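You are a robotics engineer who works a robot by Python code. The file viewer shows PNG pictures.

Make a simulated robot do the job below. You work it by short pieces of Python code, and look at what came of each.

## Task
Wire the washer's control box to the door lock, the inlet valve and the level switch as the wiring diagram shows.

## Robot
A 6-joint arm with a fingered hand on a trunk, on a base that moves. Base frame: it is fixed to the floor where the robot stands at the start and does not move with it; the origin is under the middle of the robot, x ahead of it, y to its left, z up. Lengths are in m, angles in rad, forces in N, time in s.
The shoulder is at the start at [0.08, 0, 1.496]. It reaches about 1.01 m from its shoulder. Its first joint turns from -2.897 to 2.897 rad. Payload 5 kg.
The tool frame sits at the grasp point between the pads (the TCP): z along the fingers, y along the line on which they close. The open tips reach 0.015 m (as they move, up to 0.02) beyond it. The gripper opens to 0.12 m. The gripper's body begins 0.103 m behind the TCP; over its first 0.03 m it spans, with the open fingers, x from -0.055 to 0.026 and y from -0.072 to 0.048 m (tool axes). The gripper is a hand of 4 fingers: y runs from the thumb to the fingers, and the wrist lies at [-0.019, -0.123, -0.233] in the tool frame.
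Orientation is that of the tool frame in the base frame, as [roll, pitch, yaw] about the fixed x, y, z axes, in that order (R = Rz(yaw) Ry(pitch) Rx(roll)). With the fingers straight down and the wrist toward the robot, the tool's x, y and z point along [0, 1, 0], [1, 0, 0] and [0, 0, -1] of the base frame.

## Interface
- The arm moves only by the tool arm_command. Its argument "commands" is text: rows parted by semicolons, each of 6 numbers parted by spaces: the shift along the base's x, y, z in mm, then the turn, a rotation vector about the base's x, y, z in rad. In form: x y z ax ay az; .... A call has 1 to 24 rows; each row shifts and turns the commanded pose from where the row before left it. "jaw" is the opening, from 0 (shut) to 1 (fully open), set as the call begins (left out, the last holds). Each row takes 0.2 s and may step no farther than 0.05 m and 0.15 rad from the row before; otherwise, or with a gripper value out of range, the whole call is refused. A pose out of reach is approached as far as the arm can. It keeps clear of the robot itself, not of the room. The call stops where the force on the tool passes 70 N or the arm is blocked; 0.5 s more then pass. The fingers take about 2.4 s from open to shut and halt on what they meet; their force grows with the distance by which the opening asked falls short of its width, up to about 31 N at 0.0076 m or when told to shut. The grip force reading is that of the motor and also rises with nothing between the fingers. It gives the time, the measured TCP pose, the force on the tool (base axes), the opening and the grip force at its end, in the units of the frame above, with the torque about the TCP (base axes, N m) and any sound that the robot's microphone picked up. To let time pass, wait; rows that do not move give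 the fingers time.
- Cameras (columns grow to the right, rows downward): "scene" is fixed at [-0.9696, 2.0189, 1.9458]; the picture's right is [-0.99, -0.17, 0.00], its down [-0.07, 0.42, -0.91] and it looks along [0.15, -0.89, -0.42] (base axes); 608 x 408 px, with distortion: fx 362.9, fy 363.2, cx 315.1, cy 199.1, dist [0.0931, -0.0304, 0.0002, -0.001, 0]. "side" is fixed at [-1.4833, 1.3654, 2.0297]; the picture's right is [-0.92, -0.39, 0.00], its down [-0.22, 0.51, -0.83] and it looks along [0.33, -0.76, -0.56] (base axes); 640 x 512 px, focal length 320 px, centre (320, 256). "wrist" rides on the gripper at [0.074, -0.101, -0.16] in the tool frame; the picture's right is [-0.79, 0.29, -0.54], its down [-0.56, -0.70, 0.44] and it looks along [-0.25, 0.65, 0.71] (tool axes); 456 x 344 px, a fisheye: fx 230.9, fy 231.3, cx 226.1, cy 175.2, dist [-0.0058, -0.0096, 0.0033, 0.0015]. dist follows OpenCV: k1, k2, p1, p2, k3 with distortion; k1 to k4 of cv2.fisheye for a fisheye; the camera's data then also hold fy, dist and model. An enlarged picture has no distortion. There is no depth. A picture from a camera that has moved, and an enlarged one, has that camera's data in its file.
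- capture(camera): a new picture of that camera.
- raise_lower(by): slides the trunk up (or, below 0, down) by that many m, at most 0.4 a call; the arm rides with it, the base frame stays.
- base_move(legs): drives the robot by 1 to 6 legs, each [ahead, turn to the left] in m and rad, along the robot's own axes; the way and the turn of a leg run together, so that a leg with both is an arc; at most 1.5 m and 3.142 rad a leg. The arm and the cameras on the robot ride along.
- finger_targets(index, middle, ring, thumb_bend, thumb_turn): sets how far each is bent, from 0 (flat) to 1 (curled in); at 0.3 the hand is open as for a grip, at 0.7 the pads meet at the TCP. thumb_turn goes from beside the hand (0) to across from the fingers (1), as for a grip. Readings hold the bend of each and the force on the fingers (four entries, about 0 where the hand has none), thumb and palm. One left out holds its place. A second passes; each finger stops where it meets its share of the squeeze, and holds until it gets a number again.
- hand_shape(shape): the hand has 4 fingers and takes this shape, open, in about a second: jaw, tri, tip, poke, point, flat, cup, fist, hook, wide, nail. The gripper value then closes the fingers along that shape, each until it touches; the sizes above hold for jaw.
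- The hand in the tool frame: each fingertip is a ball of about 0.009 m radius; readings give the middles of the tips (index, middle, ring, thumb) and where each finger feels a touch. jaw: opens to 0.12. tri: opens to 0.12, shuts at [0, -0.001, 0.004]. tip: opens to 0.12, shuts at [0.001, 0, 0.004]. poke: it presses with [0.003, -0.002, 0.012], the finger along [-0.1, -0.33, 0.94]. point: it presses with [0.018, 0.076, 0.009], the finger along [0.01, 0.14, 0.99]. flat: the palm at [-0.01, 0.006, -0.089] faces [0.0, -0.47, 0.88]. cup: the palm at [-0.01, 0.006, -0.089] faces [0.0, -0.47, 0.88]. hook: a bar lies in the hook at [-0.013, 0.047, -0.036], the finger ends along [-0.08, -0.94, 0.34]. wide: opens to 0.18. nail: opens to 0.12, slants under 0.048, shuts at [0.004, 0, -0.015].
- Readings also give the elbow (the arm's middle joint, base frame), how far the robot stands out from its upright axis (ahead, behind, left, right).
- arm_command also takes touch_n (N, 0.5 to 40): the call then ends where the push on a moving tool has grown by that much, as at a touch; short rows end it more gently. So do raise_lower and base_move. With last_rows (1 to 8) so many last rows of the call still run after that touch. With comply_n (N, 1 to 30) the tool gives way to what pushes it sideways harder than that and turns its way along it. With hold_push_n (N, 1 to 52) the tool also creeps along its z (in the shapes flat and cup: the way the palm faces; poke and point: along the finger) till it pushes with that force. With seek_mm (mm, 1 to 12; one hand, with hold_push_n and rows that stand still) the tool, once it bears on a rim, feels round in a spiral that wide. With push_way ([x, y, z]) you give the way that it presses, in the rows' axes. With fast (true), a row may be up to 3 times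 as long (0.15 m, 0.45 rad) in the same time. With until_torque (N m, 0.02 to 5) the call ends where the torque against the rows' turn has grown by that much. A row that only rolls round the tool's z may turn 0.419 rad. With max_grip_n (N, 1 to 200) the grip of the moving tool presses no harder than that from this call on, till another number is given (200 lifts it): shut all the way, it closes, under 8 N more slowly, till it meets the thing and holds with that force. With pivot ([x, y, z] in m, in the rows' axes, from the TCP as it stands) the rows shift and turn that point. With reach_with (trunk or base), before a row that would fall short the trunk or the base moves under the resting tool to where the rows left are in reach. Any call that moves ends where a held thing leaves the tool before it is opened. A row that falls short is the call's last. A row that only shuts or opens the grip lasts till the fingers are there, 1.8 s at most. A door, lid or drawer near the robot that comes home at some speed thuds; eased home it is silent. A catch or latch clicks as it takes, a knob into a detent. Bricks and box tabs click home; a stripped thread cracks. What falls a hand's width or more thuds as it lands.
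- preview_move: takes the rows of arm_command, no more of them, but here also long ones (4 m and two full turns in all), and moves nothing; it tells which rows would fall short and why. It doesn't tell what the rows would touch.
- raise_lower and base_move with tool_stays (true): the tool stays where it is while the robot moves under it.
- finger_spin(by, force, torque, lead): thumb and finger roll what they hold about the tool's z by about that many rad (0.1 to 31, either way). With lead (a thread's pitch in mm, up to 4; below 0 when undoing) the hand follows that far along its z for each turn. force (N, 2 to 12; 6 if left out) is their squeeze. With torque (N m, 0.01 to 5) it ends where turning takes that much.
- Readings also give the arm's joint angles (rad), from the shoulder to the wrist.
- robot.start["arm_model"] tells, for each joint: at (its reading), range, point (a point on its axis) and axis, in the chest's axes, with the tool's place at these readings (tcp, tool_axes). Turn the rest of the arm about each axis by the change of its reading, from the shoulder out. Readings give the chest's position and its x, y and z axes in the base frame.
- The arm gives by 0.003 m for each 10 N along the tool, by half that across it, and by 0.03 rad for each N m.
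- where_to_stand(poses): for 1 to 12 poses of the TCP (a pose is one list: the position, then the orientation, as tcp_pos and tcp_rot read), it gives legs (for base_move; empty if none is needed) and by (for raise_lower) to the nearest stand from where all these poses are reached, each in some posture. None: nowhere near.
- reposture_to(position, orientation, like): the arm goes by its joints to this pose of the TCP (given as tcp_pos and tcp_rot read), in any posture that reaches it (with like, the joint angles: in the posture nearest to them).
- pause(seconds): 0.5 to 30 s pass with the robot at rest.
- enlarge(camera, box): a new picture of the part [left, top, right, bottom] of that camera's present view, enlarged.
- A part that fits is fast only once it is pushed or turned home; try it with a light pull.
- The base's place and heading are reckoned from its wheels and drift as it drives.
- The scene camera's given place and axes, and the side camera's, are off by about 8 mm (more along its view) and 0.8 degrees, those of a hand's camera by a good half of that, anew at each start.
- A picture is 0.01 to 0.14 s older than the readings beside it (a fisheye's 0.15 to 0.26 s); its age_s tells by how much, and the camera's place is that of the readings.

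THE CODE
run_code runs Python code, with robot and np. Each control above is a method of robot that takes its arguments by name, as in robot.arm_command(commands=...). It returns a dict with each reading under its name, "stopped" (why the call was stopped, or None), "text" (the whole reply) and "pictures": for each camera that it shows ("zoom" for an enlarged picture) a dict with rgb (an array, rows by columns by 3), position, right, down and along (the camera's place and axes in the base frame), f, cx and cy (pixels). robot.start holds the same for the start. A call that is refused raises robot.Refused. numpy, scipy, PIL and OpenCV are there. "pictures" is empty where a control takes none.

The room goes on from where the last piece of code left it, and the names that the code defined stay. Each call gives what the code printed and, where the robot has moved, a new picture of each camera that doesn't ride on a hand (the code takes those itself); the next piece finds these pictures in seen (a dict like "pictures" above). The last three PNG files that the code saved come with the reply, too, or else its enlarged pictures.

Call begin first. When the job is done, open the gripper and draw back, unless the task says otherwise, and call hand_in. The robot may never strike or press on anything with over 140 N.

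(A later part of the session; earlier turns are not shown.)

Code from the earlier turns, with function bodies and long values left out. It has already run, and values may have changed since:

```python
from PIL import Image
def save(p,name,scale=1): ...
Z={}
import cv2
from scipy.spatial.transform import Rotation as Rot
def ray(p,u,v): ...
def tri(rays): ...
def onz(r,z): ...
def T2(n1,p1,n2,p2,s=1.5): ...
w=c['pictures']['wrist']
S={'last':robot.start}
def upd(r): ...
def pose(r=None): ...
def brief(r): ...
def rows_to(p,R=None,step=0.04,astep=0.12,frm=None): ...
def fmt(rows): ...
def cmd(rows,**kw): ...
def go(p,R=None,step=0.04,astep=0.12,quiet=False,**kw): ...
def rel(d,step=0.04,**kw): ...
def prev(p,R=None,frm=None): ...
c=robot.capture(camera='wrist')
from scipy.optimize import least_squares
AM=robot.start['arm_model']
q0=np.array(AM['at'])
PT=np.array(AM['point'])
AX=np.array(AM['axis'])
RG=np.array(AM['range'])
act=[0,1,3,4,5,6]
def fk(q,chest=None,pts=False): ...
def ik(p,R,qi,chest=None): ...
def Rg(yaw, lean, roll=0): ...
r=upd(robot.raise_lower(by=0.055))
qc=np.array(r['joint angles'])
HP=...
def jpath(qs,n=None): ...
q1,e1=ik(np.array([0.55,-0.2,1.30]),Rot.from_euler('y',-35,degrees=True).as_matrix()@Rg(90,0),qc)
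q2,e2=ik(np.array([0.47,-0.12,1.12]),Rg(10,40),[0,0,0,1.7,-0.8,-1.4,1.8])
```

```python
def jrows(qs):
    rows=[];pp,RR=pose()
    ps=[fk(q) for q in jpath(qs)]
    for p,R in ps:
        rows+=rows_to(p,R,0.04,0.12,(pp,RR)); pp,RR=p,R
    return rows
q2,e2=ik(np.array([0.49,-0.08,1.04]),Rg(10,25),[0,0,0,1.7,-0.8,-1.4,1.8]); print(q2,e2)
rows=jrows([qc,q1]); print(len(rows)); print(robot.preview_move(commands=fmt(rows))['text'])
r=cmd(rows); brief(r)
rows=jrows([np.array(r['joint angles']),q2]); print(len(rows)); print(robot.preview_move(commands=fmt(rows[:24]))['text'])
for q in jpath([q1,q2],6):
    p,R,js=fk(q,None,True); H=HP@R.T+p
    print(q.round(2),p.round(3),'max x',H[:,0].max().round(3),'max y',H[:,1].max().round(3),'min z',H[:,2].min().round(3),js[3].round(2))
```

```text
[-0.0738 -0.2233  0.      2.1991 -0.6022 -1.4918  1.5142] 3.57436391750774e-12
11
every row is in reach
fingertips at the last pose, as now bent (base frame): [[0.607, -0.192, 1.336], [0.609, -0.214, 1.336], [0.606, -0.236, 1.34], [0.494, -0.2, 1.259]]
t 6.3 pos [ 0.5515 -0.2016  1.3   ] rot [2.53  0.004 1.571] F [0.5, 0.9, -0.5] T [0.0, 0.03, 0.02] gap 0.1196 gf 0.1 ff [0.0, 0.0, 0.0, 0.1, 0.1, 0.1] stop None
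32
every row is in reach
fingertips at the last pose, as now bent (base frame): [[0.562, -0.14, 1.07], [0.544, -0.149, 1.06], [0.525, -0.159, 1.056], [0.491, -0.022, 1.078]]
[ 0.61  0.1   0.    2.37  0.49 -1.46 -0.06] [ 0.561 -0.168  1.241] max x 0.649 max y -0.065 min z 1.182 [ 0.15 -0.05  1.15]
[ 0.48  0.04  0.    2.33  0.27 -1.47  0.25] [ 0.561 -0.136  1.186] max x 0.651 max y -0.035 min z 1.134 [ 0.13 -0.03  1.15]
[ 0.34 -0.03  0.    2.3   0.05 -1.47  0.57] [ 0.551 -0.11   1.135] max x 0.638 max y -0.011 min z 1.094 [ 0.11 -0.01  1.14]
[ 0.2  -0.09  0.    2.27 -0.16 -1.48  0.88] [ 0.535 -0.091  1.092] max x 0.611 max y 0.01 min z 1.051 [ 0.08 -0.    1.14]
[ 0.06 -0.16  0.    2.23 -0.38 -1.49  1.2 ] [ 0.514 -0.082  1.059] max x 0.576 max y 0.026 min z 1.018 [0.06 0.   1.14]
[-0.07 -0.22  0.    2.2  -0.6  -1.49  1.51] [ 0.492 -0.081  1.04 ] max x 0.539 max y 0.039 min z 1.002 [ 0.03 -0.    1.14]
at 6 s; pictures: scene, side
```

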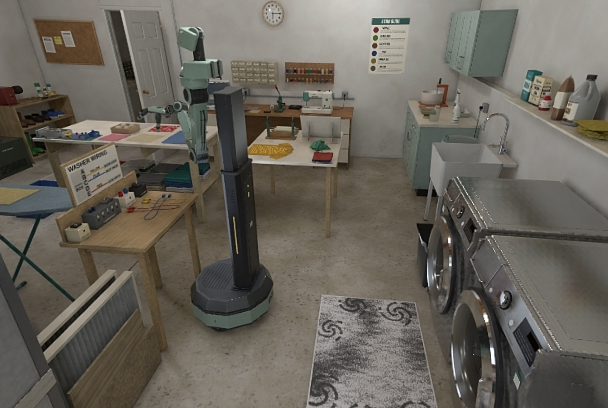

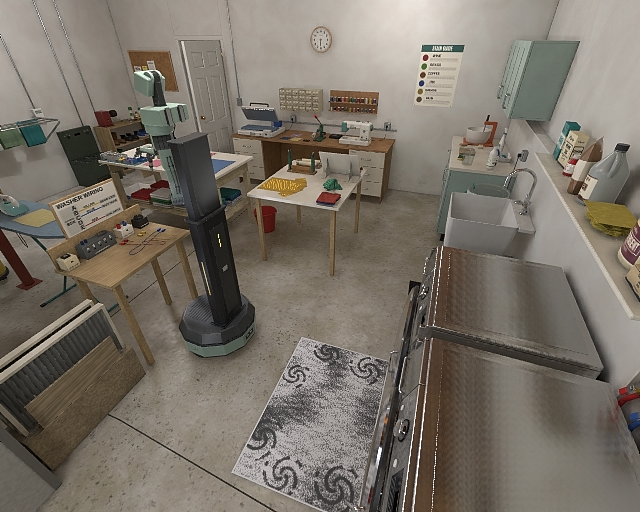

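```python
qa=(q1+q2)/2; pa,Ra=fk(qa); qa,e=ik(pa+[-0.03,-0.05,0],Ra,qa); print(qa,e)
r=cmd(jrows([np.array(S['last']['joint angles']),qa,q2])); brief(r)
for sh in ['nail','tip']:
    r=upd(robot.hand_shape(shape=sh)); print(sh,r['finger_gap'],r['bend'],r['fingertips'])
    for j in [0.4,0.25,0.17]:
        r=cmd([np.zeros(6)],jaw=j); print(sh,j,r['finger_gap'],r['bend'],r['fingertips'])
    c=robot.capture(camera='wrist'); save(c['pictures']['wrist'],sh+'.png',2)
e=robot.enlarge(camera='side',box=[100,150,200,230]); save(e['pictures']['zoom'],'b.png',1.5)
```

```text
[ 0.5267 -0.0425  0.      2.3169  0.1893 -1.492   0.4241] 2.094930574187026e-11
t 13.7 pos [ 0.4897 -0.0781  1.0414] rot [ 3.139 -0.436  0.174] F [0.7, -0.5, 0.3] T [-0.01, -0.01, 0.02] gap 0.1196 gf 0.1 ff [0.1, 0.0, 0.1, 0.1, 0.1, 0.0] stop None
nail 0.1131 [0.31, 0.92, 0.92, 0.3, 0.97] [[0.0009, 0.0684, 0.0031], [-0.0104, -0.0037, -0.0541], [-0.0331, -0.0085, -0.06], [-0.0007, -0.0703, 0.0018]]
nail 0.4 0.0488 [0.63, 0.93, 0.95, 0.42, 1.0] [[0.0035, 0.0327, -0.0155], [-0.0123, -0.004, -0.0551], [-0.0325, -0.0072, -0.0648], [0.0027, -0.0341, -0.0148]]
nail 0.25 0.0299 [0.71, 0.93, 0.95, 0.48, 1.0] [[0.0027, 0.0238, -0.0149], [-0.0123, -0.0042, -0.0556], [-0.0325, -0.0072, -0.0648], [0.0025, -0.0253, -0.017]]
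nail 0.17 0.0188 [0.73, 0.93, 0.95, 0.48, 1.0] [[0.004, 0.0175, -0.0152], [-0.0107, -0.0039, -0.0567], [-0.0325, -0.0077, -0.0662], [0.0023, -0.0191, -0.0169]]
tip 0.1074 [0.32, 0.93, 0.95, 0.33, 0.98] [[-0.0003, 0.0662, 0.0042], [-0.011, -0.0039, -0.0548], [-0.0325, -0.0077, -0.0662], [0.0011, -0.0685, 0.0027]]
tip 0.4 0.048 [0.54, 0.93, 0.95, 0.54, 1.0] [[0.0001, 0.0321, 0.0056], [-0.0107, -0.0048, -0.0559], [-0.0324, -0.0083, -0.0647], [0.0005, -0.0351, 0.0039]]
tip 0.25 0.0276 [0.63, 0.94, 0.96, 0.61, 1.0] [[0.0011, 0.0185, 0.0044], [-0.0115, -0.004, -0.0568], [-0.0332, -0.008, -0.0655], [-0.0005, -0.0208, 0.0027]]
tip 0.17 0.0169 [0.71, 0.95, 0.97, 0.65, 1.0] [[0.0023, 0.0087, 0.0014], [-0.0124, -0.0037, -0.059], [-0.0333, -0.008, -0.0674], [0.0011, -0.0098, 0.0013]]
at 24 s; pictures: scene, side, nail.png, tip.png, b.png
```

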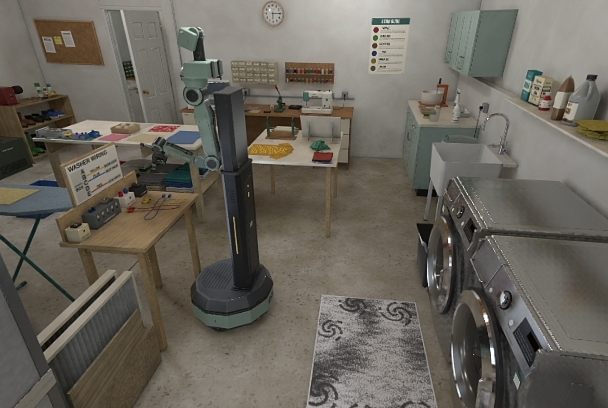

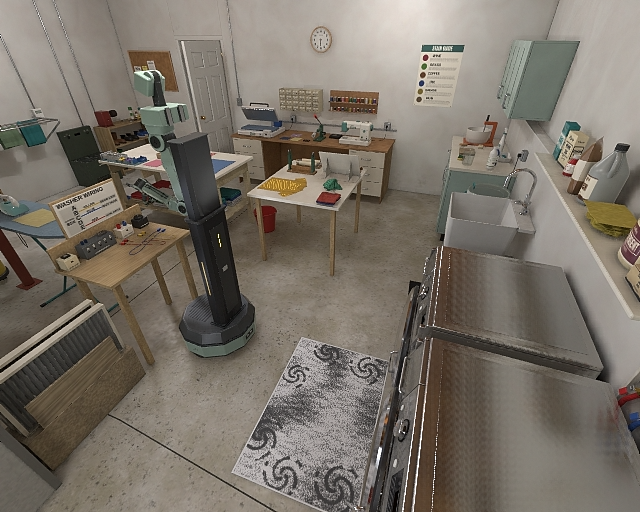

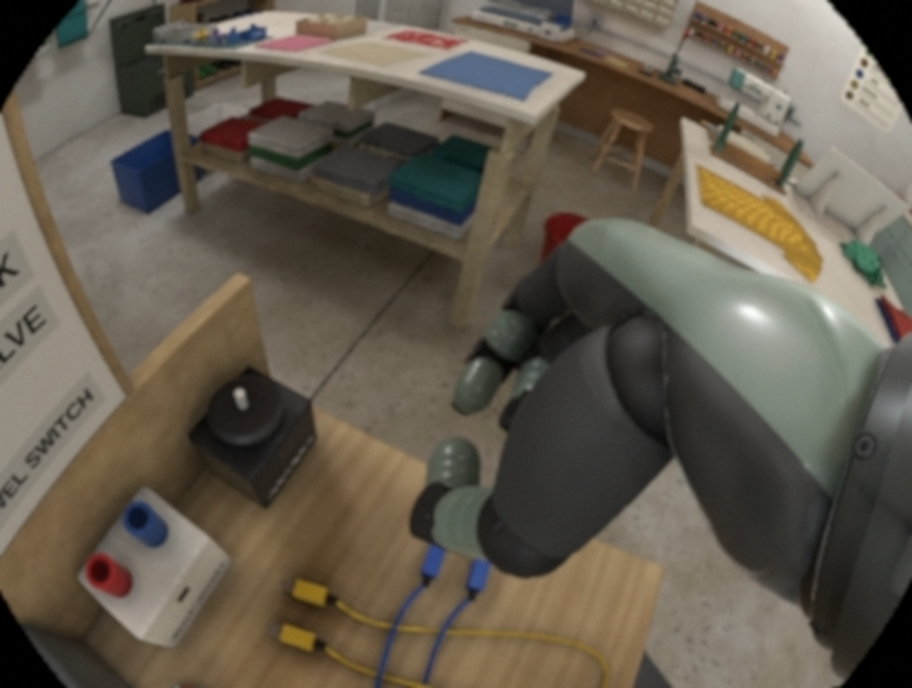

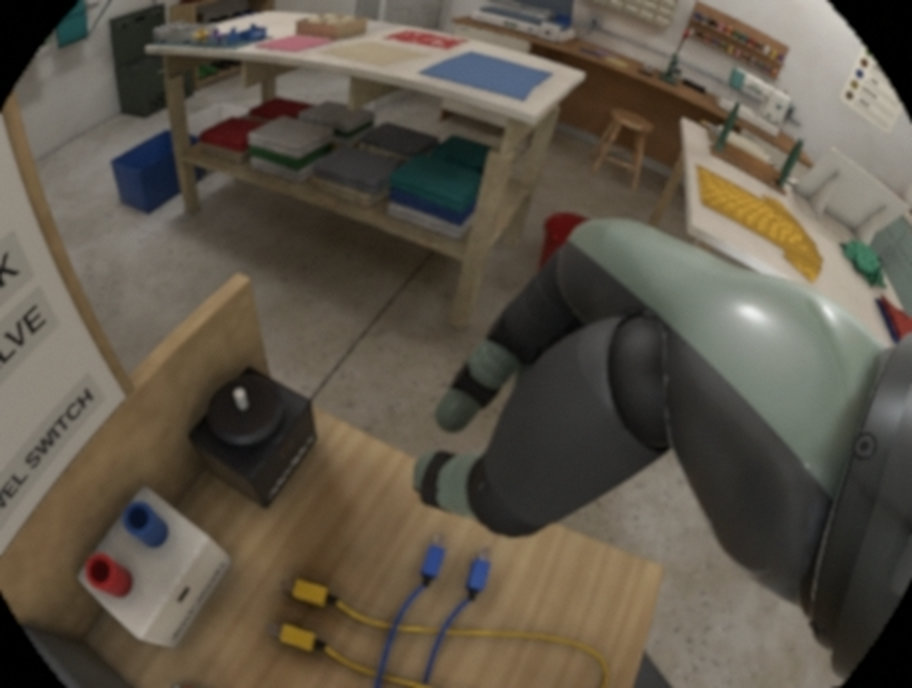

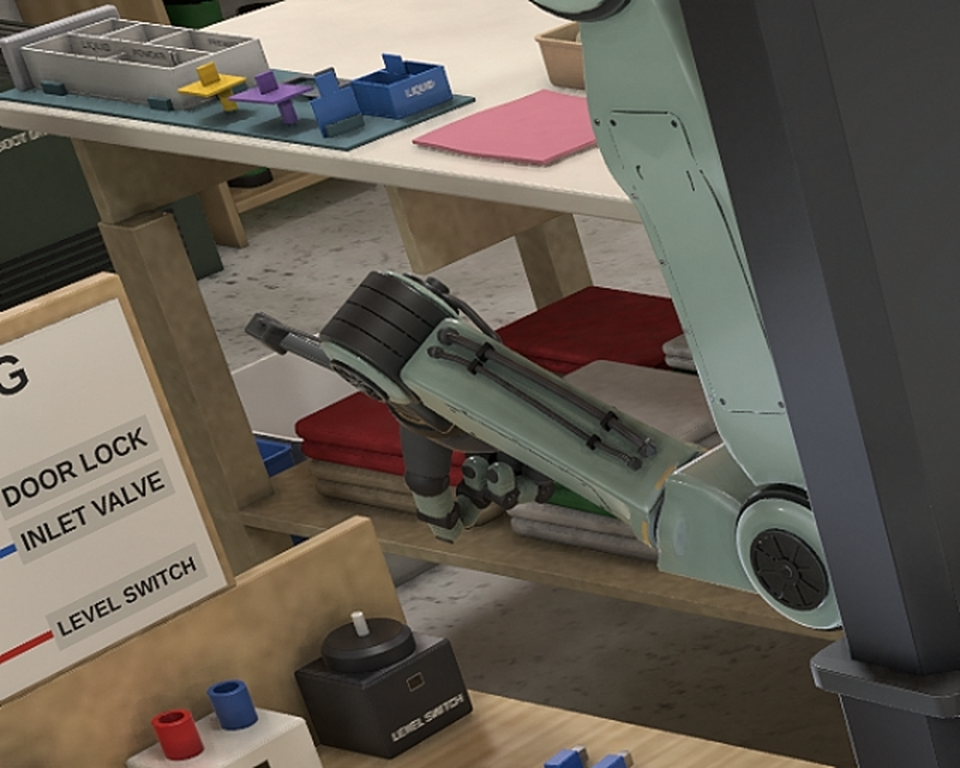

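```python
r=upd(robot.pause(seconds=1)); print(r['finger_gap'],r['fingertips'],r['joint angles'])
def margin(q): return min((q[act]-RG[act,0]).min(),(RG[act,1]-q[act]).min())
def best_ik(p,R,chest,seeds=None):
    out=[]
    for s in seeds or [[0,0.2,0,1.5,0,-1,1.5],[0,0.2,0,1.5,0.5,-1,-1.5],[-0.8,0.6,0,1.0,-0.7,-1.5,2.4]]:
        q,e=ik(np.array(p),R,s,chest); out.append((e>1e-4,-margin(q),e,q))
    out.sort(key=lambda t:t[:3]); return out[0][3],out[0][2]
for nm,p,yaw,leans in [('door',[0.585,0.46,0.895],0,[15,25,35]),('door2',[0.585,0.46,0.895],180,[-15,-30]),('b2',[0.42,-0.1,0.86],105,[0,-15,-30]),('C2',[0.585,0.26,0.895],180,[-15,-30]),('valve2',[0.59,0.04,0.895],180,[-15,-30])]:
  for cz in [1.55,1.47,1.4,1.35,1.3]:
    for lean in leans:
        q,e=best_ik(p,Rg(yaw,lean),[0,0,cz]); js=fk(q,[0,0,cz],True)[2]
        print(nm,cz,lean,q.round(2),round(e,4),'marg',round(margin(q),2),'elbow',js[3].round(2))
e=robot.enlarge(camera='wrist',box=[130,255,260,344]); save(e['pictures']['zoom'],'a.png',2)
print({k:v for k,v in e['pictures']['zoom'].items() if k!='rgb'},e['pictures']['zoom']['rgb'].shape)
```

```text
0.0191 [[0.0015, 0.019, 0.0043], [-0.0122, -0.0041, -0.0561], [-0.0336, -0.0077, -0.0659], [-0.0002, -0.0202, 0.0026]] [-0.082, -0.223, 0.0, 2.199, -0.607, -1.497, 1.52]
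door 1.55 15 [-0.93  0.92  0.    0.21 -0.54 -1.42  2.71] 0.0708 marg 0.17 elbow [0.29 0.28 1.33]
door 1.55 25 [-0.97  0.89  0.    0.21  2.48  1.38 -0.28] 0.0643 marg 0.17 elbow [0.27 0.28 1.32]
door 1.55 35 [-1.01  0.86  0.    0.21  2.36  1.36 -0.12] 0.0628 marg 0.17 elbow [0.26 0.28 1.31]
door 1.47 15 [-0.94  1.01  0.    0.21 -0.55 -1.56  2.67] 0.0407 marg 0.17 elbow [0.3  0.29 1.29]
door 1.47 25 [-0.98  0.98  0.    0.21 -0.66 -1.52  2.82] 0.0324 marg 0.17 elbow [0.28 0.3  1.28]
door 1.47 35 [-1.02  0.95  0.    0.21  2.36  1.49 -0.17] 0.0291 marg 0.17 elbow [0.27 0.3  1.26]
door 1.4 15 [-0.94  1.1   0.    0.21 -0.55 -1.68  2.63] 0.019 marg 0.17 elbow [0.3  0.31 1.25]
door 1.4 25 [-0.98  1.07  0.    0.21 -0.66 -1.64  2.77] 0.0092 marg 0.17 elbow [0.29 0.31 1.24]
door 1.4 35 [-1.02  1.03  0.    0.21  2.36  1.61 -0.22] 0.0041 marg 0.17 elbow [0.27 0.32 1.22]
door 1.35 15 [-0.94  1.16  0.    0.21 -0.56 -1.76  2.6 ] 0.0063 marg 0.17 elbow [0.31 0.31 1.22]
door 1.35 25 [-0.98  1.01  0.    0.46  2.45  1.82 -0.5 ] 0.0 marg 0.19 elbow [0.28 0.3  1.17]
door 1.35 35 [-1.02  0.91  0.    0.61  2.33  1.81 -0.42] 0.0 marg 0.19 elbow [0.26 0.3  1.13]
door 1.3 15 [-0.94  1.11  0.    0.45 -0.59 -1.94  2.48] 0.0 marg 0.07 elbow [0.31 0.31 1.15]
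door 1.3 25 [-0.98  0.98  0.    0.69  2.41  1.96 -0.62] 0.0 marg 0.05 elbow [0.28 0.3  1.1 ]
door 1.3 35 [-1.02  0.89  0.    0.79  2.29  1.93 -0.55] 0.0 marg 0.08 elbow [0.26 0.29 1.07]
door2 1.55 -15 [-0.63  0.55  0.    0.85  0.5  -0.86 -1.26] 0.0 marg 0.81 elbow [0.28 0.14 1.22]
door2 1.55 -30 [-0.69  0.4   0.    1.03  0.34 -0.68 -1.24] 0.0 marg 0.99 elbow [0.23 0.13 1.19]
door2 1.47 -15 [-0.63  0.51  0.    1.16  0.42 -1.11 -1.11] 0.0 marg 0.9 elbow [0.27 0.14 1.13]
door2 1.47 -30 [-0.69  0.38  0.    1.31  0.26 -0.92 -1.13] 0.0 marg 1.09 elbow [0.22 0.12 1.11]
door2 1.4 -15 [-0.63  0.52  0.    1.34  0.39 -1.28 -1.03] 0.0 marg 0.72 elbow [0.27 0.14 1.07]
door2 1.4 -30 [-0.69  0.39  0.    1.49  0.23 -1.11 -1.08] 0.0 marg 0.9 elbow [0.23 0.12 1.04]
door2 1.35 -15 [-0.63  0.55  0.    1.43  0.38 -1.4  -0.98] 0.0 marg 0.6 elbow [0.28 0.14 1.02]
door2 1.35 -30 [-0.69  0.43  0.    1.59  0.22 -1.24 -1.04] 0.0 marg 0.77 elbow [0.24 0.13 1.  ]
door2 1.3 -15 [-0.63  0.6   0.    1.51  0.37 -1.52 -0.94] 0.0 marg 0.49 elbow [0.29 0.15 0.99]
door2 1.3 -30 [-0.69  0.47  0.    1.67  0.21 -1.36 -1.01] 0.0 marg 0.65 elbow [0.25 0.14 0.96]
b2 1.55 0 [ 0.59 -0.26  0.    1.78  0.52 -1.12 -0.98] 0.0 marg 0.78 elbow [0.02 0.04 1.15]
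b2 1.55 -15 [ 0.41 -0.36  0.    1.85  0.29 -0.85 -0.88] 0.0 marg 0.72 elbow [-0.02  0.04  1.16]
b2 1.55 -30 [ 0.18 -0.42  0.    1.84 -0.18 -0.62 -0.52] 0.0 marg 0.73 elbow [-0.05  0.02  1.16]
b2 1.47 0 [ 0.59 -0.26  0.    2.02  0.48 -1.33 -0.86] 0.0 marg 0.54 elbow [0.02 0.04 1.07]
b2 1.47 -15 [ 0.41 -0.37  0.    2.1   0.24 -1.08 -0.8 ] 0.0 marg 0.47 elbow [-0.02  0.04  1.08]
b2 1.47 -30 [ 0.18 -0.45  0.    2.09 -0.14 -0.84 -0.57] 0.0 marg 0.47 elbow [-0.06  0.03  1.09]
b2 1.4 0 [ 0.59 -0.23  0.    2.21  0.47 -1.52 -0.76] 0.0 marg 0.36 elbow [0.03 0.03 0.99]
b2 1.4 -15 [ 0.41 -0.34  0.    2.28  0.22 -1.29 -0.75] 0.0 marg 0.28 elbow [-0.01  0.04  1.  ]
b2 1.4 -30 [ 0.18 -0.44  0.    2.29 -0.12 -1.05 -0.6 ] 0.0 marg 0.28 elbow [-0.06  0.02  1.02]
b2 1.35 0 [ 0.59 -0.18  0.    2.32  0.47 -1.67 -0.69] 0.0 marg 0.25 elbow [0.05 0.02 0.94]
b2 1.35 -15 [ 0.41 -0.3   0.    2.4   0.22 -1.45 -0.71] 0.0 marg 0.16 elbow [0.   0.03 0.95]
b2 1.35 -30 [ 0.18 -0.4   0.    2.42 -0.11 -1.21 -0.63] 0.0 marg 0.15 elbow [-0.04  0.02  0.96]
b2 1.3 0 [ 0.59 -0.11  0.    2.42  0.49 -1.82 -0.61] 0.0 marg 0.15 elbow [0.08 0.   0.89]
b2 1.3 -15 [ 0.41 -0.22  0.    2.51  0.22 -1.63 -0.67] 0.0 marg 0.05 elbow [0.03 0.02 0.89]
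b2 1.3 -30 [ 0.18 -0.34  0.    2.54 -0.11 -1.4  -0.65] 0.0 marg 0.03 elbow [-0.02  0.02  0.9 ]
C2 1.55 -15 [-0.29  0.26  0.    1.3   0.59 -1.18 -1.49] 0.0 marg 0.82 elbow [0.22 0.04 1.17]
C2 1.55 -30 [-0.33  0.12  0.    1.43  0.58 -0.95 -1.62] 0.0 marg 1.06 elbow [0.16 0.03 1.15]
C2 1.47 -15 [-0.29  0.26  0.    1.53  0.56 -1.38 -1.36] 0.0 marg 0.63 elbow [0.22 0.04 1.09]
C2 1.47 -30 [-0.33  0.12  0.    1.67  0.51 -1.15 -1.48] 0.0 marg 0.86 elbow [0.16 0.03 1.07]
C2 1.4 -15 [-0.29  0.3   0.    1.69  0.55 -1.55 -1.26] 0.0 marg 0.46 elbow [0.23 0.04 1.02]
C2 1.4 -30 [-0.33  0.16  0.    1.83  0.47 -1.33 -1.38] 0.0 marg 0.68 elbow [0.18 0.03 1.  ]
C2 1.35 -15 [-0.29  0.34  0.    1.78  0.55 -1.66 -1.19] 0.0 marg 0.35 elbow [0.25 0.05 0.98]
C2 1.35 -30 [-0.33  0.2   0.    1.93  0.46 -1.45 -1.31] 0.0 marg 0.55 elbow [0.19 0.04 0.96]
C2 1.3 -15 [-0.29  0.4   0.    1.85  0.56 -1.77 -1.12] 0.0 marg 0.23 elbow [0.27 0.06 0.94]
C2 1.3 -30 [-0.33  0.26  0.    2.01  0.46 -1.58 -1.25] 0.0 marg 0.43 elbow [0.22 0.05 0.92]
valve2 1.55 -15 [ 0.18  0.24  0.    1.32  0.68 -1.47 -1.87] 0.0 marg 0.54 elbow [ 0.21 -0.02  1.16]
valve2 1.55 -30 [ 0.2   0.1   0.    1.46  0.77 -1.29 -2.07] 0.0 marg 0.72 elbow [ 0.16 -0.02  1.15]
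valve2 1.47 -15 [ 0.17  0.25  0.    1.56 -2.46  1.65  1.42] 0.0 marg 0.35 elbow [ 0.21 -0.02  1.08]
valve2 1.47 -30 [ 0.2   0.1   0.    1.7   0.74 -1.46 -1.91] 0.0 marg 0.55 elbow [ 0.16 -0.02  1.07]
valve2 1.4 -15 [ 0.17  0.28  0.    1.71 -2.44  1.8   1.54] 0.0 marg 0.21 elbow [ 0.23 -0.03  1.02]
valve2 1.4 -30 [ 0.2   0.14  0.    1.86 -2.41  1.61  1.37] 0.0 marg 0.4 elbow [ 0.17 -0.02  1.  ]
valve2 1.35 -15 [ 0.17  0.33  0.    1.8  -2.41  1.9   1.64] 0.0 marg 0.1 elbow [ 0.24 -0.03  0.98]
valve2 1.35 -30 [ 0.2   0.18  0.    1.96 -2.4   1.71  1.47] 0.0 marg 0.29 elbow [ 0.19 -0.02  0.96]
valve2 1.3 -15 [ 0.17  0.39  0.    1.88 -2.38  2.    1.73] 0.0 marg 0.01 elbow [ 0.27 -0.03  0.94]
valve2 1.3 -30 [ 0.2   0.24  0.    2.04  0.76 -1.82 -1.58] 0.0 marg 0.19 elbow [ 0.21 -0.03  0.91]
{'position': array([0.4705, 0.0225, 1.2167]), 'right': array([-0.88  , -0.4477,  0.159 ]), 'down': array([-0.4375,  0.6331, -0.6386]), 'along': array([ 0.1852, -0.6314, -0.753 ]), 'f': 613.6, 'cx': 343.4, 'cy': -184.5, 'age_s': 0.204} (456, 456, 3)
at 25 s; pictures: scene, side, a.png
```

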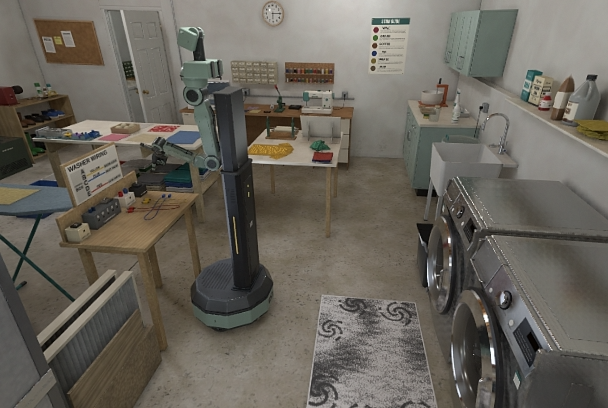

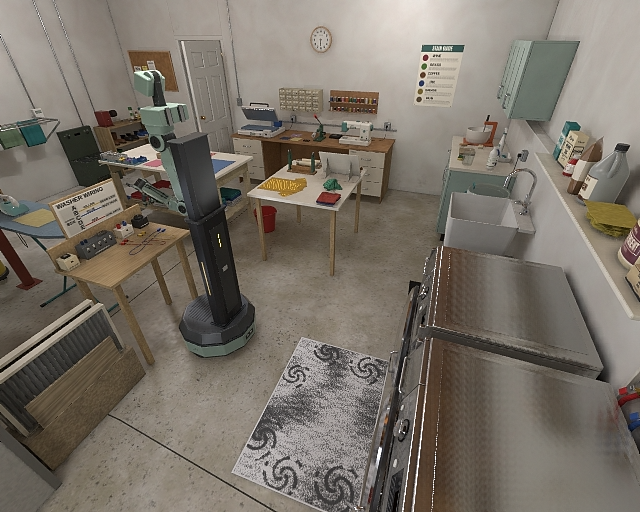

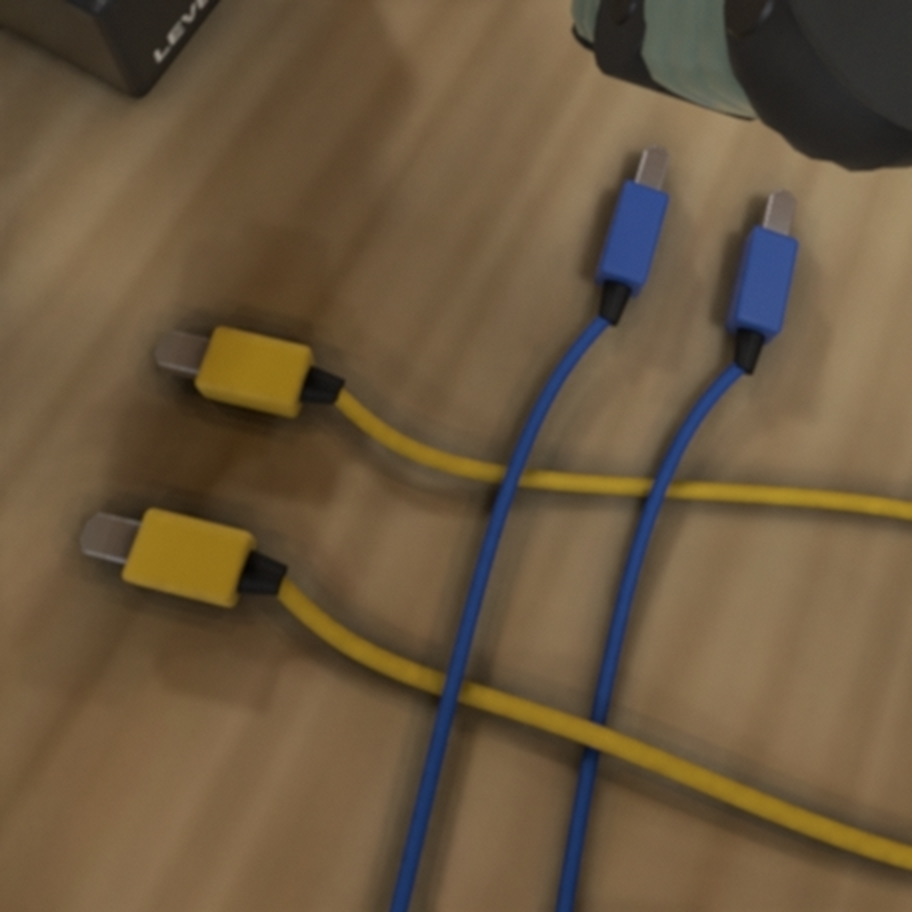

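```python
CAMP=np.array([0.074,-0.101,-0.16])
BODY=np.array([[x,y,z] for x in(-0.06,0.029) for y in(-0.075,0.06) for z in(-0.155,-0.06)]+[list(CAMP+0.02*np.array(d)) for d in [(1,0,0),(-1,0,0),(0,1,0),(0,-1,0),(0,0,1),(0,0,-1)]])
def clear(pt,rad=0):
    x,y,z=pt
    d=[z-0.855]
    d.append(max(0.59-x,z-0.97))
    d.append(max(0.645-x,z-1.27))
    return min(d)-rad
def qclear(q,tips=True):
    p,R,js=fk(q,None,True)
    c=[clear(h) for h in BODY@R.T+p]+[clear(js[3],0.07),clear(js[5],0.06),clear(js[6],0.05)]
    if tips: c.append(clear(p,0.015))
    return min(c)
def curq(): return np.array(S['last']['joint angles'])
def check(p,R=None,verbose=True):
    p0,R0=pose(); R=R0 if R is None else R
    w=Rot.from_matrix(R@R0.T).as_rotvec(); n=max(2,int(np.ceil(max(np.linalg.norm(np.array(p)-p0)/0.03,np.linalg.norm(w)/0.1))))
    q=curq();me=0;mm=9;mc=9;ex=9
    for i in range(1,n+1):
        q,e=ik(p0+(np.array(p)-p0)*i/n,Rot.from_rotvec(w*i/n).as_matrix()@R0,q)
        me=max(me,e);mm=min(mm,margin(q));mc=min(mc,qclear(q,False)); ex=min(ex,fk(q,None,True)[2][3][0])
    if verbose: print('check err %.4f margin %.2f clear %.3f elbow x %.2f'%(me,mm,mc,ex),q.round(2))
    return me,mm,mc,q
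def sgo(p,R=None,minclear=0.01,**kw):
    me,mm,mc,q=check(p,R,False)
    if me>2e-3 or mc<minclear: raise Exception('unsafe %.4f %.2f %.3f %s'%(me,mm,mc,q))
    return go(p,R,**kw)
DS=[]
def tool_pose_from(r): return pose(r)
def snap(cam='wrist'):
    c=robot.capture(camera=cam); p=dict(c['pictures'][cam]); p['tp'],p['tR']=pose(); return p
def proj(p,X):
    X=np.atleast_2d(X)-np.array(p['position'])
    C=np.stack([X@np.array(p['right']),X@np.array(p['down']),X@np.array(p['along'])],1)
    xy=C[:,:2]/C[:,2:]
    if p.get('dist') is not None:
        if p.get('model')=='fisheye': xy=cv2.fisheye.distortPoints(xy[None].copy(),np.eye(3),np.array(p['dist']))[0]
        else: xy=cv2.projectPoints(np.c_[xy,np.ones(len(xy))],np.zeros(3),np.zeros(3),np.eye(3),np.array(p['dist']))[0][:,0]
    return np.c_[xy[:,0]*p['f']+p['cx'],xy[:,1]*p.get('fy',p['f'])+p['cy']]
r=upd(robot.pause(seconds=0.5))
for p,R in [([0.49,0.05,1.0],Rg(0,35)),([0.5,0.15,0.98],Rg(20,30)),([0.5,0.1,1.0],Rg(50,10,-15)),([0.52,0.15,1.0],Rg(90,0,-20)),([0.52,0.2,1.0],Rg(130,-15,-10)),([0.52,0.25,0.98],Rg(180,-30))]:
    q,e=ik(np.array(p),R,curq()); print(q.round(2),round(e,4),round(margin(q),2),round(qclear(q),3),(p+R@CAMP).round(3),(R@[-0.25,0.65,0.71]).round(2))
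```

```text
[-0.58 -0.16  0.    1.96 -0.86 -1.67  2.22] 0.0 0.34 0.085 [0.459 0.151 1.174] [ 0.2  -0.65 -0.72]
[-0.71 -0.11  0.    1.88 -0.78 -1.56  2.04] 0.0 0.45 0.075 [0.451 0.239 1.156] [ 0.35 -0.56 -0.74]
[-0.6  -0.2   0.    2.01 -0.82 -1.38  1.31] 0.0 0.56 0.075 [0.42  0.226 1.138] [ 0.55 -0.62 -0.55]
[-0.49 -0.25  0.    2.02 -0.52 -0.91  0.62] 0.0 0.54 0.055 [0.37  0.224 1.116] [ 0.85 -0.25 -0.44]
[-0.41 -0.14  0.    2.01  0.01 -1.02 -0.35] 0.0 0.55 0.055 [0.353 0.207 1.116] [ 0.85  0.16 -0.5 ]
[-0.35 -0.03  0.    1.86  0.48 -1.17 -1.43] 0.0 0.7 0.055 [0.376 0.149 1.082] [ 0.57  0.65 -0.49]
at 26 s; pictures: scene, side
```

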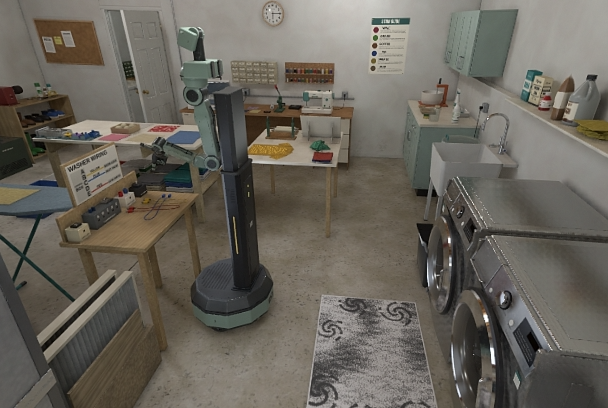

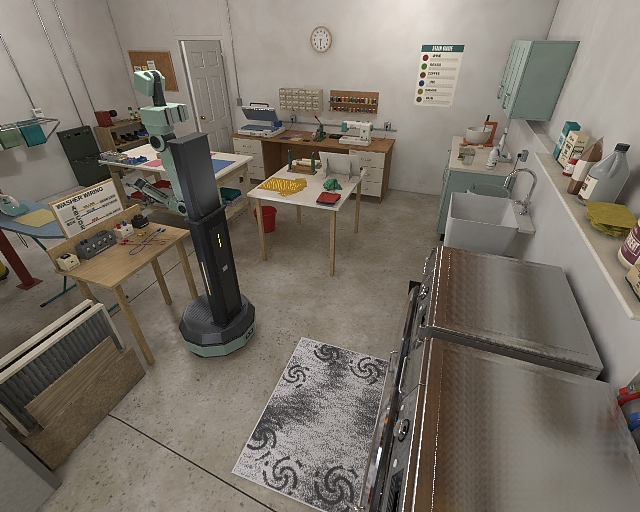

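```python
CR=np.array([[-0.79,0.29,-0.54],[-0.56,-0.70,0.44],[-0.25,0.65,0.71]]).T
FIX={'side':seen['side'],'scene':seen['scene']}
def zoom(X,h=38,cam='wrist',base=None):
    base=base or (snap() if cam=='wrist' else FIX[cam])
    if np.dot(np.array(X)-base['position'],base['along'])<0.02: return None
    u,v=proj(base,X)[0]; H,W=base['rgb'].shape[:2]
    if not(-5<u<W+5 and -5<v<H+5): return None
    hv=h if cam=='wrist' else h*H/W
    u=np.clip(u,h,W-h);v=np.clip(v,hv,H-hv)
    z=dict(robot.enlarge(camera=cam,box=[int(u-h),int(v-hv),int(u+h),int(v+hv)])['pictures']['zoom'])
    z['tp'],z['tR']=pose(); z['cam']=cam; return z
def sheet(ims,name,cols=3,size=None):
    ims=[Image.fromarray(i['rgb'] if isinstance(i,dict) else i) for i in ims]
    if size: ims=[i.resize((size,int(i.height*size/i.width)),Image.LANCZOS) for i in ims]
    W=max(i.width for i in ims);H=max(i.height for i in ims)
    o=Image.new('RGB',(W*min(cols,len(ims)),H*((len(ims)+cols-1)//cols)))
    for k,i in enumerate(ims): o.paste(i,(k%cols*W,k//cols*H))
    o.save(name)
SK={'door':[0.595,0.46,0.895],'A':[0.6,0.341,0.897],'B':[0.6,0.30,0.897],'C':[0.6,0.259,0.897],'D':[0.6,0.218,0.897],'E':[0.603,0.177,0.897],'valve':[0.608,0.042,0.897],'level':[0.612,-0.10,0.897]}
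TG={'door':SK['door'],'AB':[0.6,0.32,0.897],'CD':[0.6,0.24,0.897],'E':SK['E'],'valve':SK['valve'],'level':SK['level'],'red':[0.555,0.13,0.86],'yel':[0.53,0.0,0.86],'blue':[0.445,-0.1,0.86]}
def collect():
    upd(robot.pause(seconds=0.5))
    f=snap(); d={'full':f,'z':{}}
    for k,X in TG.items():
        z=zoom(X,38,base=f)
        if z is not None: d['z'][k]=z
    DS.append(d)
for p,R in [([0.49,-0.05,0.98],Rg(10,35)),([0.49,0.05,1.0],Rg(0,35)),([0.5,0.15,0.98],Rg(20,30)),([0.5,0.1,1.0],Rg(50,10,-15)),([0.52,0.15,1.0],Rg(90,0,-20)),([0.52,0.2,1.0],Rg(130,-15,-10)),([0.52,0.25,0.98],Rg(180,-30))]:
    sgo(p,R); collect()
sheet([d['full'] for d in DS],'a.png',3)
```

```text
t 26.8 pos [ 0.4897 -0.0624  1.0073] rot [-3.135 -0.533  0.169] F [0.1, -0.8, 0.1] T [-0.02, -0.03, 0.02] gap 0.0191 gf 0.0 ff [0.0, 0.0, 0.0, 0.1, 0.0, 0.1] stop None
t 28.3 pos [0.49   0.05   0.9976] rot [ 3.137 -0.616 -0.006] F [-0.6, 0.2, 0.7] T [-0.03, 0.02, 0.0] gap 0.0191 gf 0.1 ff [0.0, 0.1, 0.0, 0.0, 0.1, 0.1] stop None
t 30.1 pos [0.5004 0.1501 0.9817] rot [ 3.138 -0.519  0.349] F [-0.3, -0.9, 0.2] T [-0.01, -0.01, 0.01] gap 0.0191 gf 0.1 ff [0.0, 0.1, 0.0, 0.1, 0.1, 0.0] stop None
t 32.1 pos [0.4978 0.0978 0.997 ] rot [ 2.878 -0.17   0.927] F [0.4, -1.1, 1.0] T [0.0, -0.02, -0.02] gap 0.0191 gf 0.0 ff [0.1, 0.1, 0.0, 0.0, 0.1, 0.0] stop None
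t 34.2 pos [0.5224 0.1507 1.0025] rot [2.795 0.001 1.57 ] F [-0.8, 0.2, -0.9] T [0.0, -0.01, 0.03] gap 0.0191 gf 0.0 ff [0.0, 0.0, 0.1, 0.1, 0.0, 0.0] stop None
t 36.6 pos [0.5199 0.2003 0.998 ] rot [2.96  0.257 2.226] F [0.6, -0.1, -0.5] T [-0.01, -0.02, 0.01] gap 0.0191 gf 0.1 ff [0.1, 0.0, 0.1, 0.1, 0.1, 0.1] stop None
t 39.1 pos [0.5189 0.2499 0.9807] rot [3.139 0.527 3.141] F [0.7, -0.2, -0.4] T [-0.02, 0.0, 0.03] gap 0.0191 gf 0.1 ff [0.0, 0.1, 0.1, 0.0, 0.0, 0.0] stop None
at 40 s; pictures: scene, side, a.png
```

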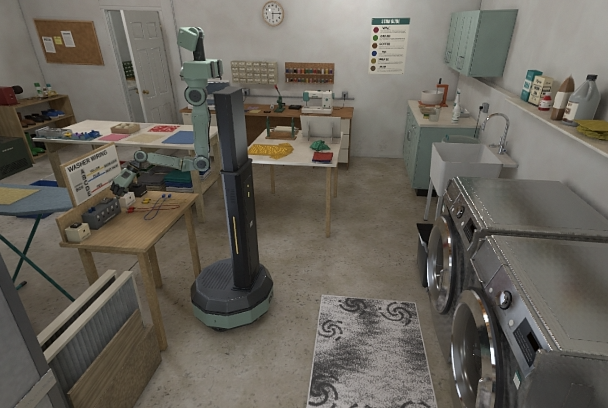

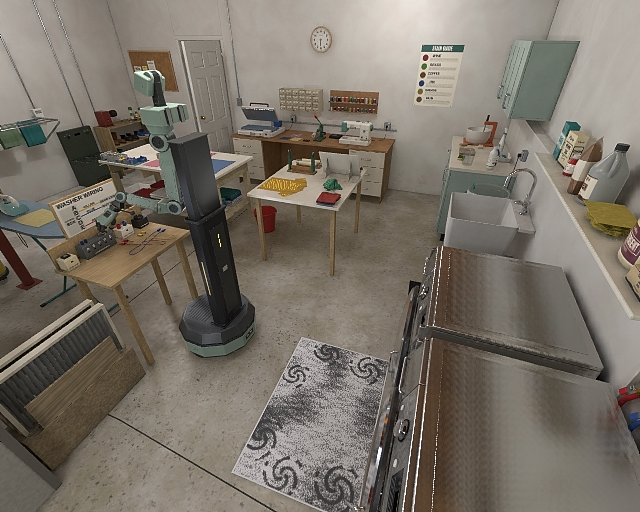

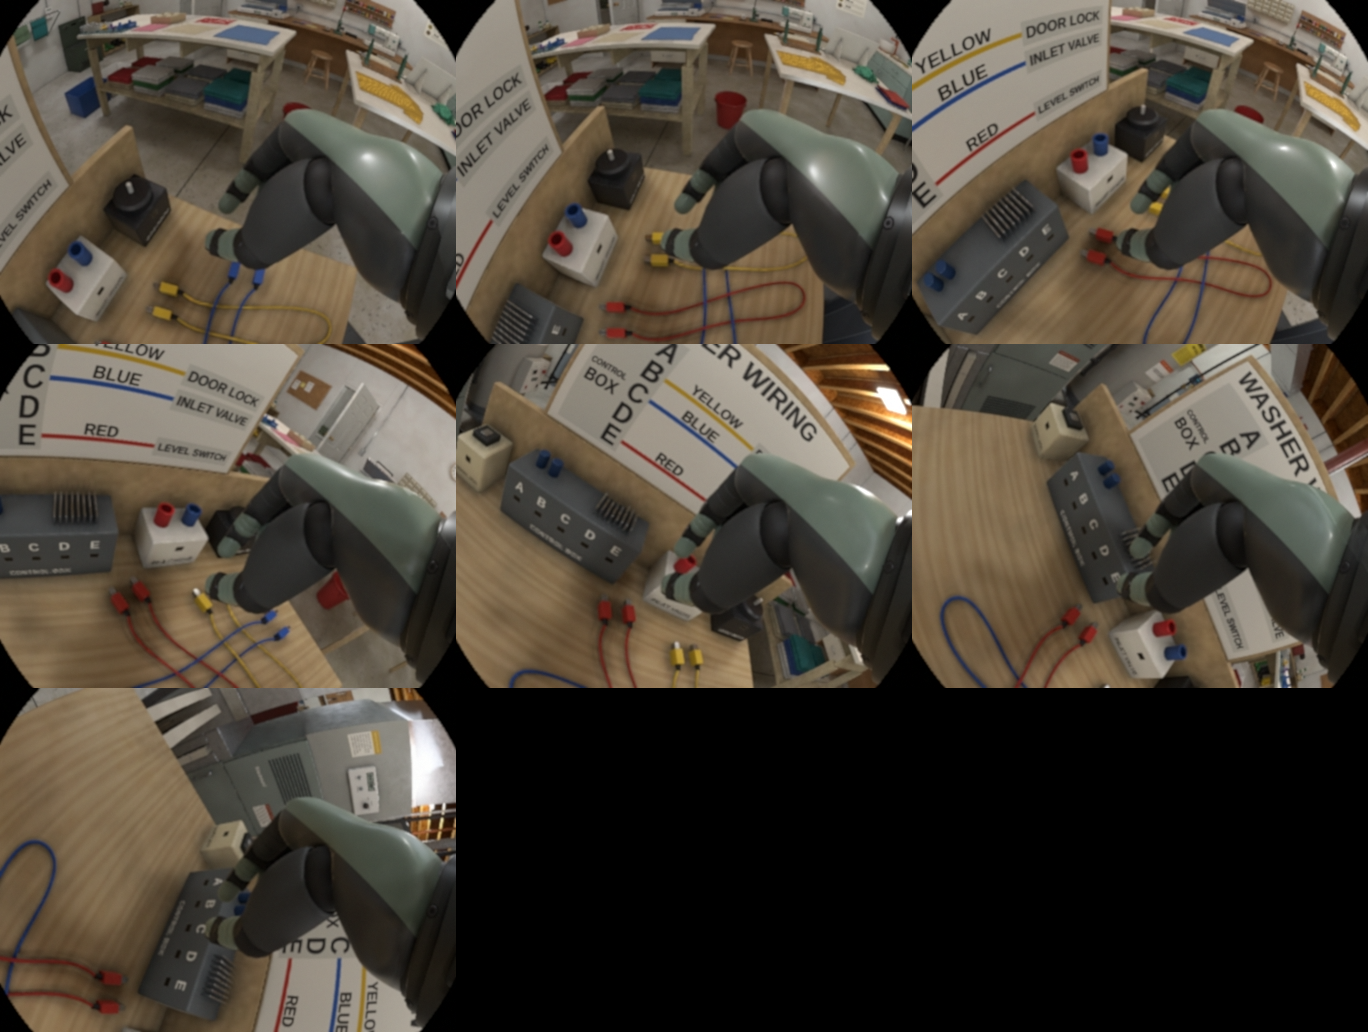

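```python
def brief(r):
    print('t',r.get('time'),'pos',np.array(r['tcp_pos']),'rot',np.array(r['tcp_rot']),'F',r['force'],'T',r['ft_torque'],'gap',r['finger_gap'],'gf',r['grasp_force'],'ff',r['finger forces'],'stop',r['stopped'])
    ex=[l for l in r['text'].split('\n') if l.split(':')[0] not in ('time','tcp_pos','tcp_rot','force','ft_torque','finger_gap','grasp_force','shape','bend','finger forces','fingertips','joint angles','elbow','trunk travel left (down, up)','robot x, y, heading','stands out','chest position','chest axes')]
    if ex: print('   >>',' | '.join(ex))
n0=len(DS)
for p,R in [([0.53,0.42,0.96],Rg(150,-25,-10)),([0.53,0.38,0.96],Rg(90,0,-30)),([0.53,0.33,0.95],Rg(50,20,-20)),([0.54,0.2,0.95],Rg(90,0,-30)),([0.55,-0.03,0.96],Rg(90,0,-25)),([0.55,-0.17,0.97],Rg(90,0,-25)),([0.55,-0.12,0.96],Rg(150,-25,-10))]:
    try: sgo(p,R); collect()
    except Exception as ex: print(ex)
sheet([d['full'] for d in DS[n0:]],'a.png',3)
```

```text
t 41.0 pos [0.5299 0.4196 0.9589] rot [2.95  0.432 2.533] F [0.3, 1.2, 0.4] T [-0.03, 0.0, -0.01] gap 0.0191 gf 0.0 ff [0.0, 0.1, 0.1, 0.0, 0.0, 0.1] stop None
   >> joints allow a turn about the tool's z of: [2.269, -2.443]
t 43.7 pos [0.532  0.3831 0.9609] rot [ 2.613 -0.005  1.576] F [0.0, 0.0, 0.0] T [-0.02, 0.0, -0.03] gap 0.0191 gf 0.0 ff [0.1, 0.0, 0.0, 0.0, 0.2, 0.1] stop None
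   >> joints allow a turn about the tool's z of: [1.92, -3.84]
t 45.8 pos [0.5293 0.3295 0.9503] rot [ 2.779 -0.327  0.991] F [-0.3, 0.5, 0.3] T [-0.01, 0.0, -0.02] gap 0.0191 gf 0.1 ff [0.1, 0.0, 0.1, 0.0, 0.0, 0.0] stop None
   >> joints allow a turn about the tool's z of: [1.396, -1.222]
t 47.9 pos [0.5392 0.2005 0.95  ] rot [ 2.618 -0.004  1.571] F [-0.4, -0.3, 0.5] T [-0.01, 0.01, -0.03] gap 0.0191 gf 0.1 ff [0.0, 0.1, 0.0, 0.0, 0.0, 0.1] stop None
   >> joints allow a turn about the tool's z of: [2.269, -0.175]
t 49.3 pos [0.5461 0.1044 0.9557] rot [ 2.653 -0.003  1.575] F [0.2, 1.0, -0.2] T [0.0, 0.0, -0.02] gap 0.0191 gf 0.0 ff [0.0, 0.1, 0.1, 0.1, 0.1, 0.0] stop None
   >> out of reach, approached as far as the arm can: row 3 (row 3: the arm would meet the robot's body; short by 0.021 m and 0.017 rad) | joints allow a turn about the tool's z of: [2.618, 0.0]
t 50.1 pos [0.5459 0.1041 0.9557] rot [ 2.653 -0.002  1.574] F [0.2, -0.5, 0.1] T [-0.03, 0.02, -0.01] gap 0.0191 gf 0.0 ff [0.0, 0.0, 0.1, 0.2, 0.0, 0.0] stop None
   >> out of reach, approached as far as the arm can: row 1 (row 1: the arm would meet the robot's body; short by 0.039 m and 0.0 rad) | joints allow a turn about the tool's z of: [2.618, 0.0]
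t 50.9 pos [0.546  0.1042 0.9556] rot [ 2.653 -0.002  1.573] F [0.3, 0.1, 0.1] T [0.02, -0.02, 0.03] gap 0.0191 gf 0.0 ff [0.0, 0.0, 0.0, 0.0, 0.0, 0.1] stop None
   >> out of reach, approached as far as the arm can: row 1 (row 1: the arm would meet the robot's body; short by 0.024 m and 0.122 rad) | joints allow a turn about the tool's z of: [2.618, 0.0]
at 51 s; pictures: scene, side, a.png
```

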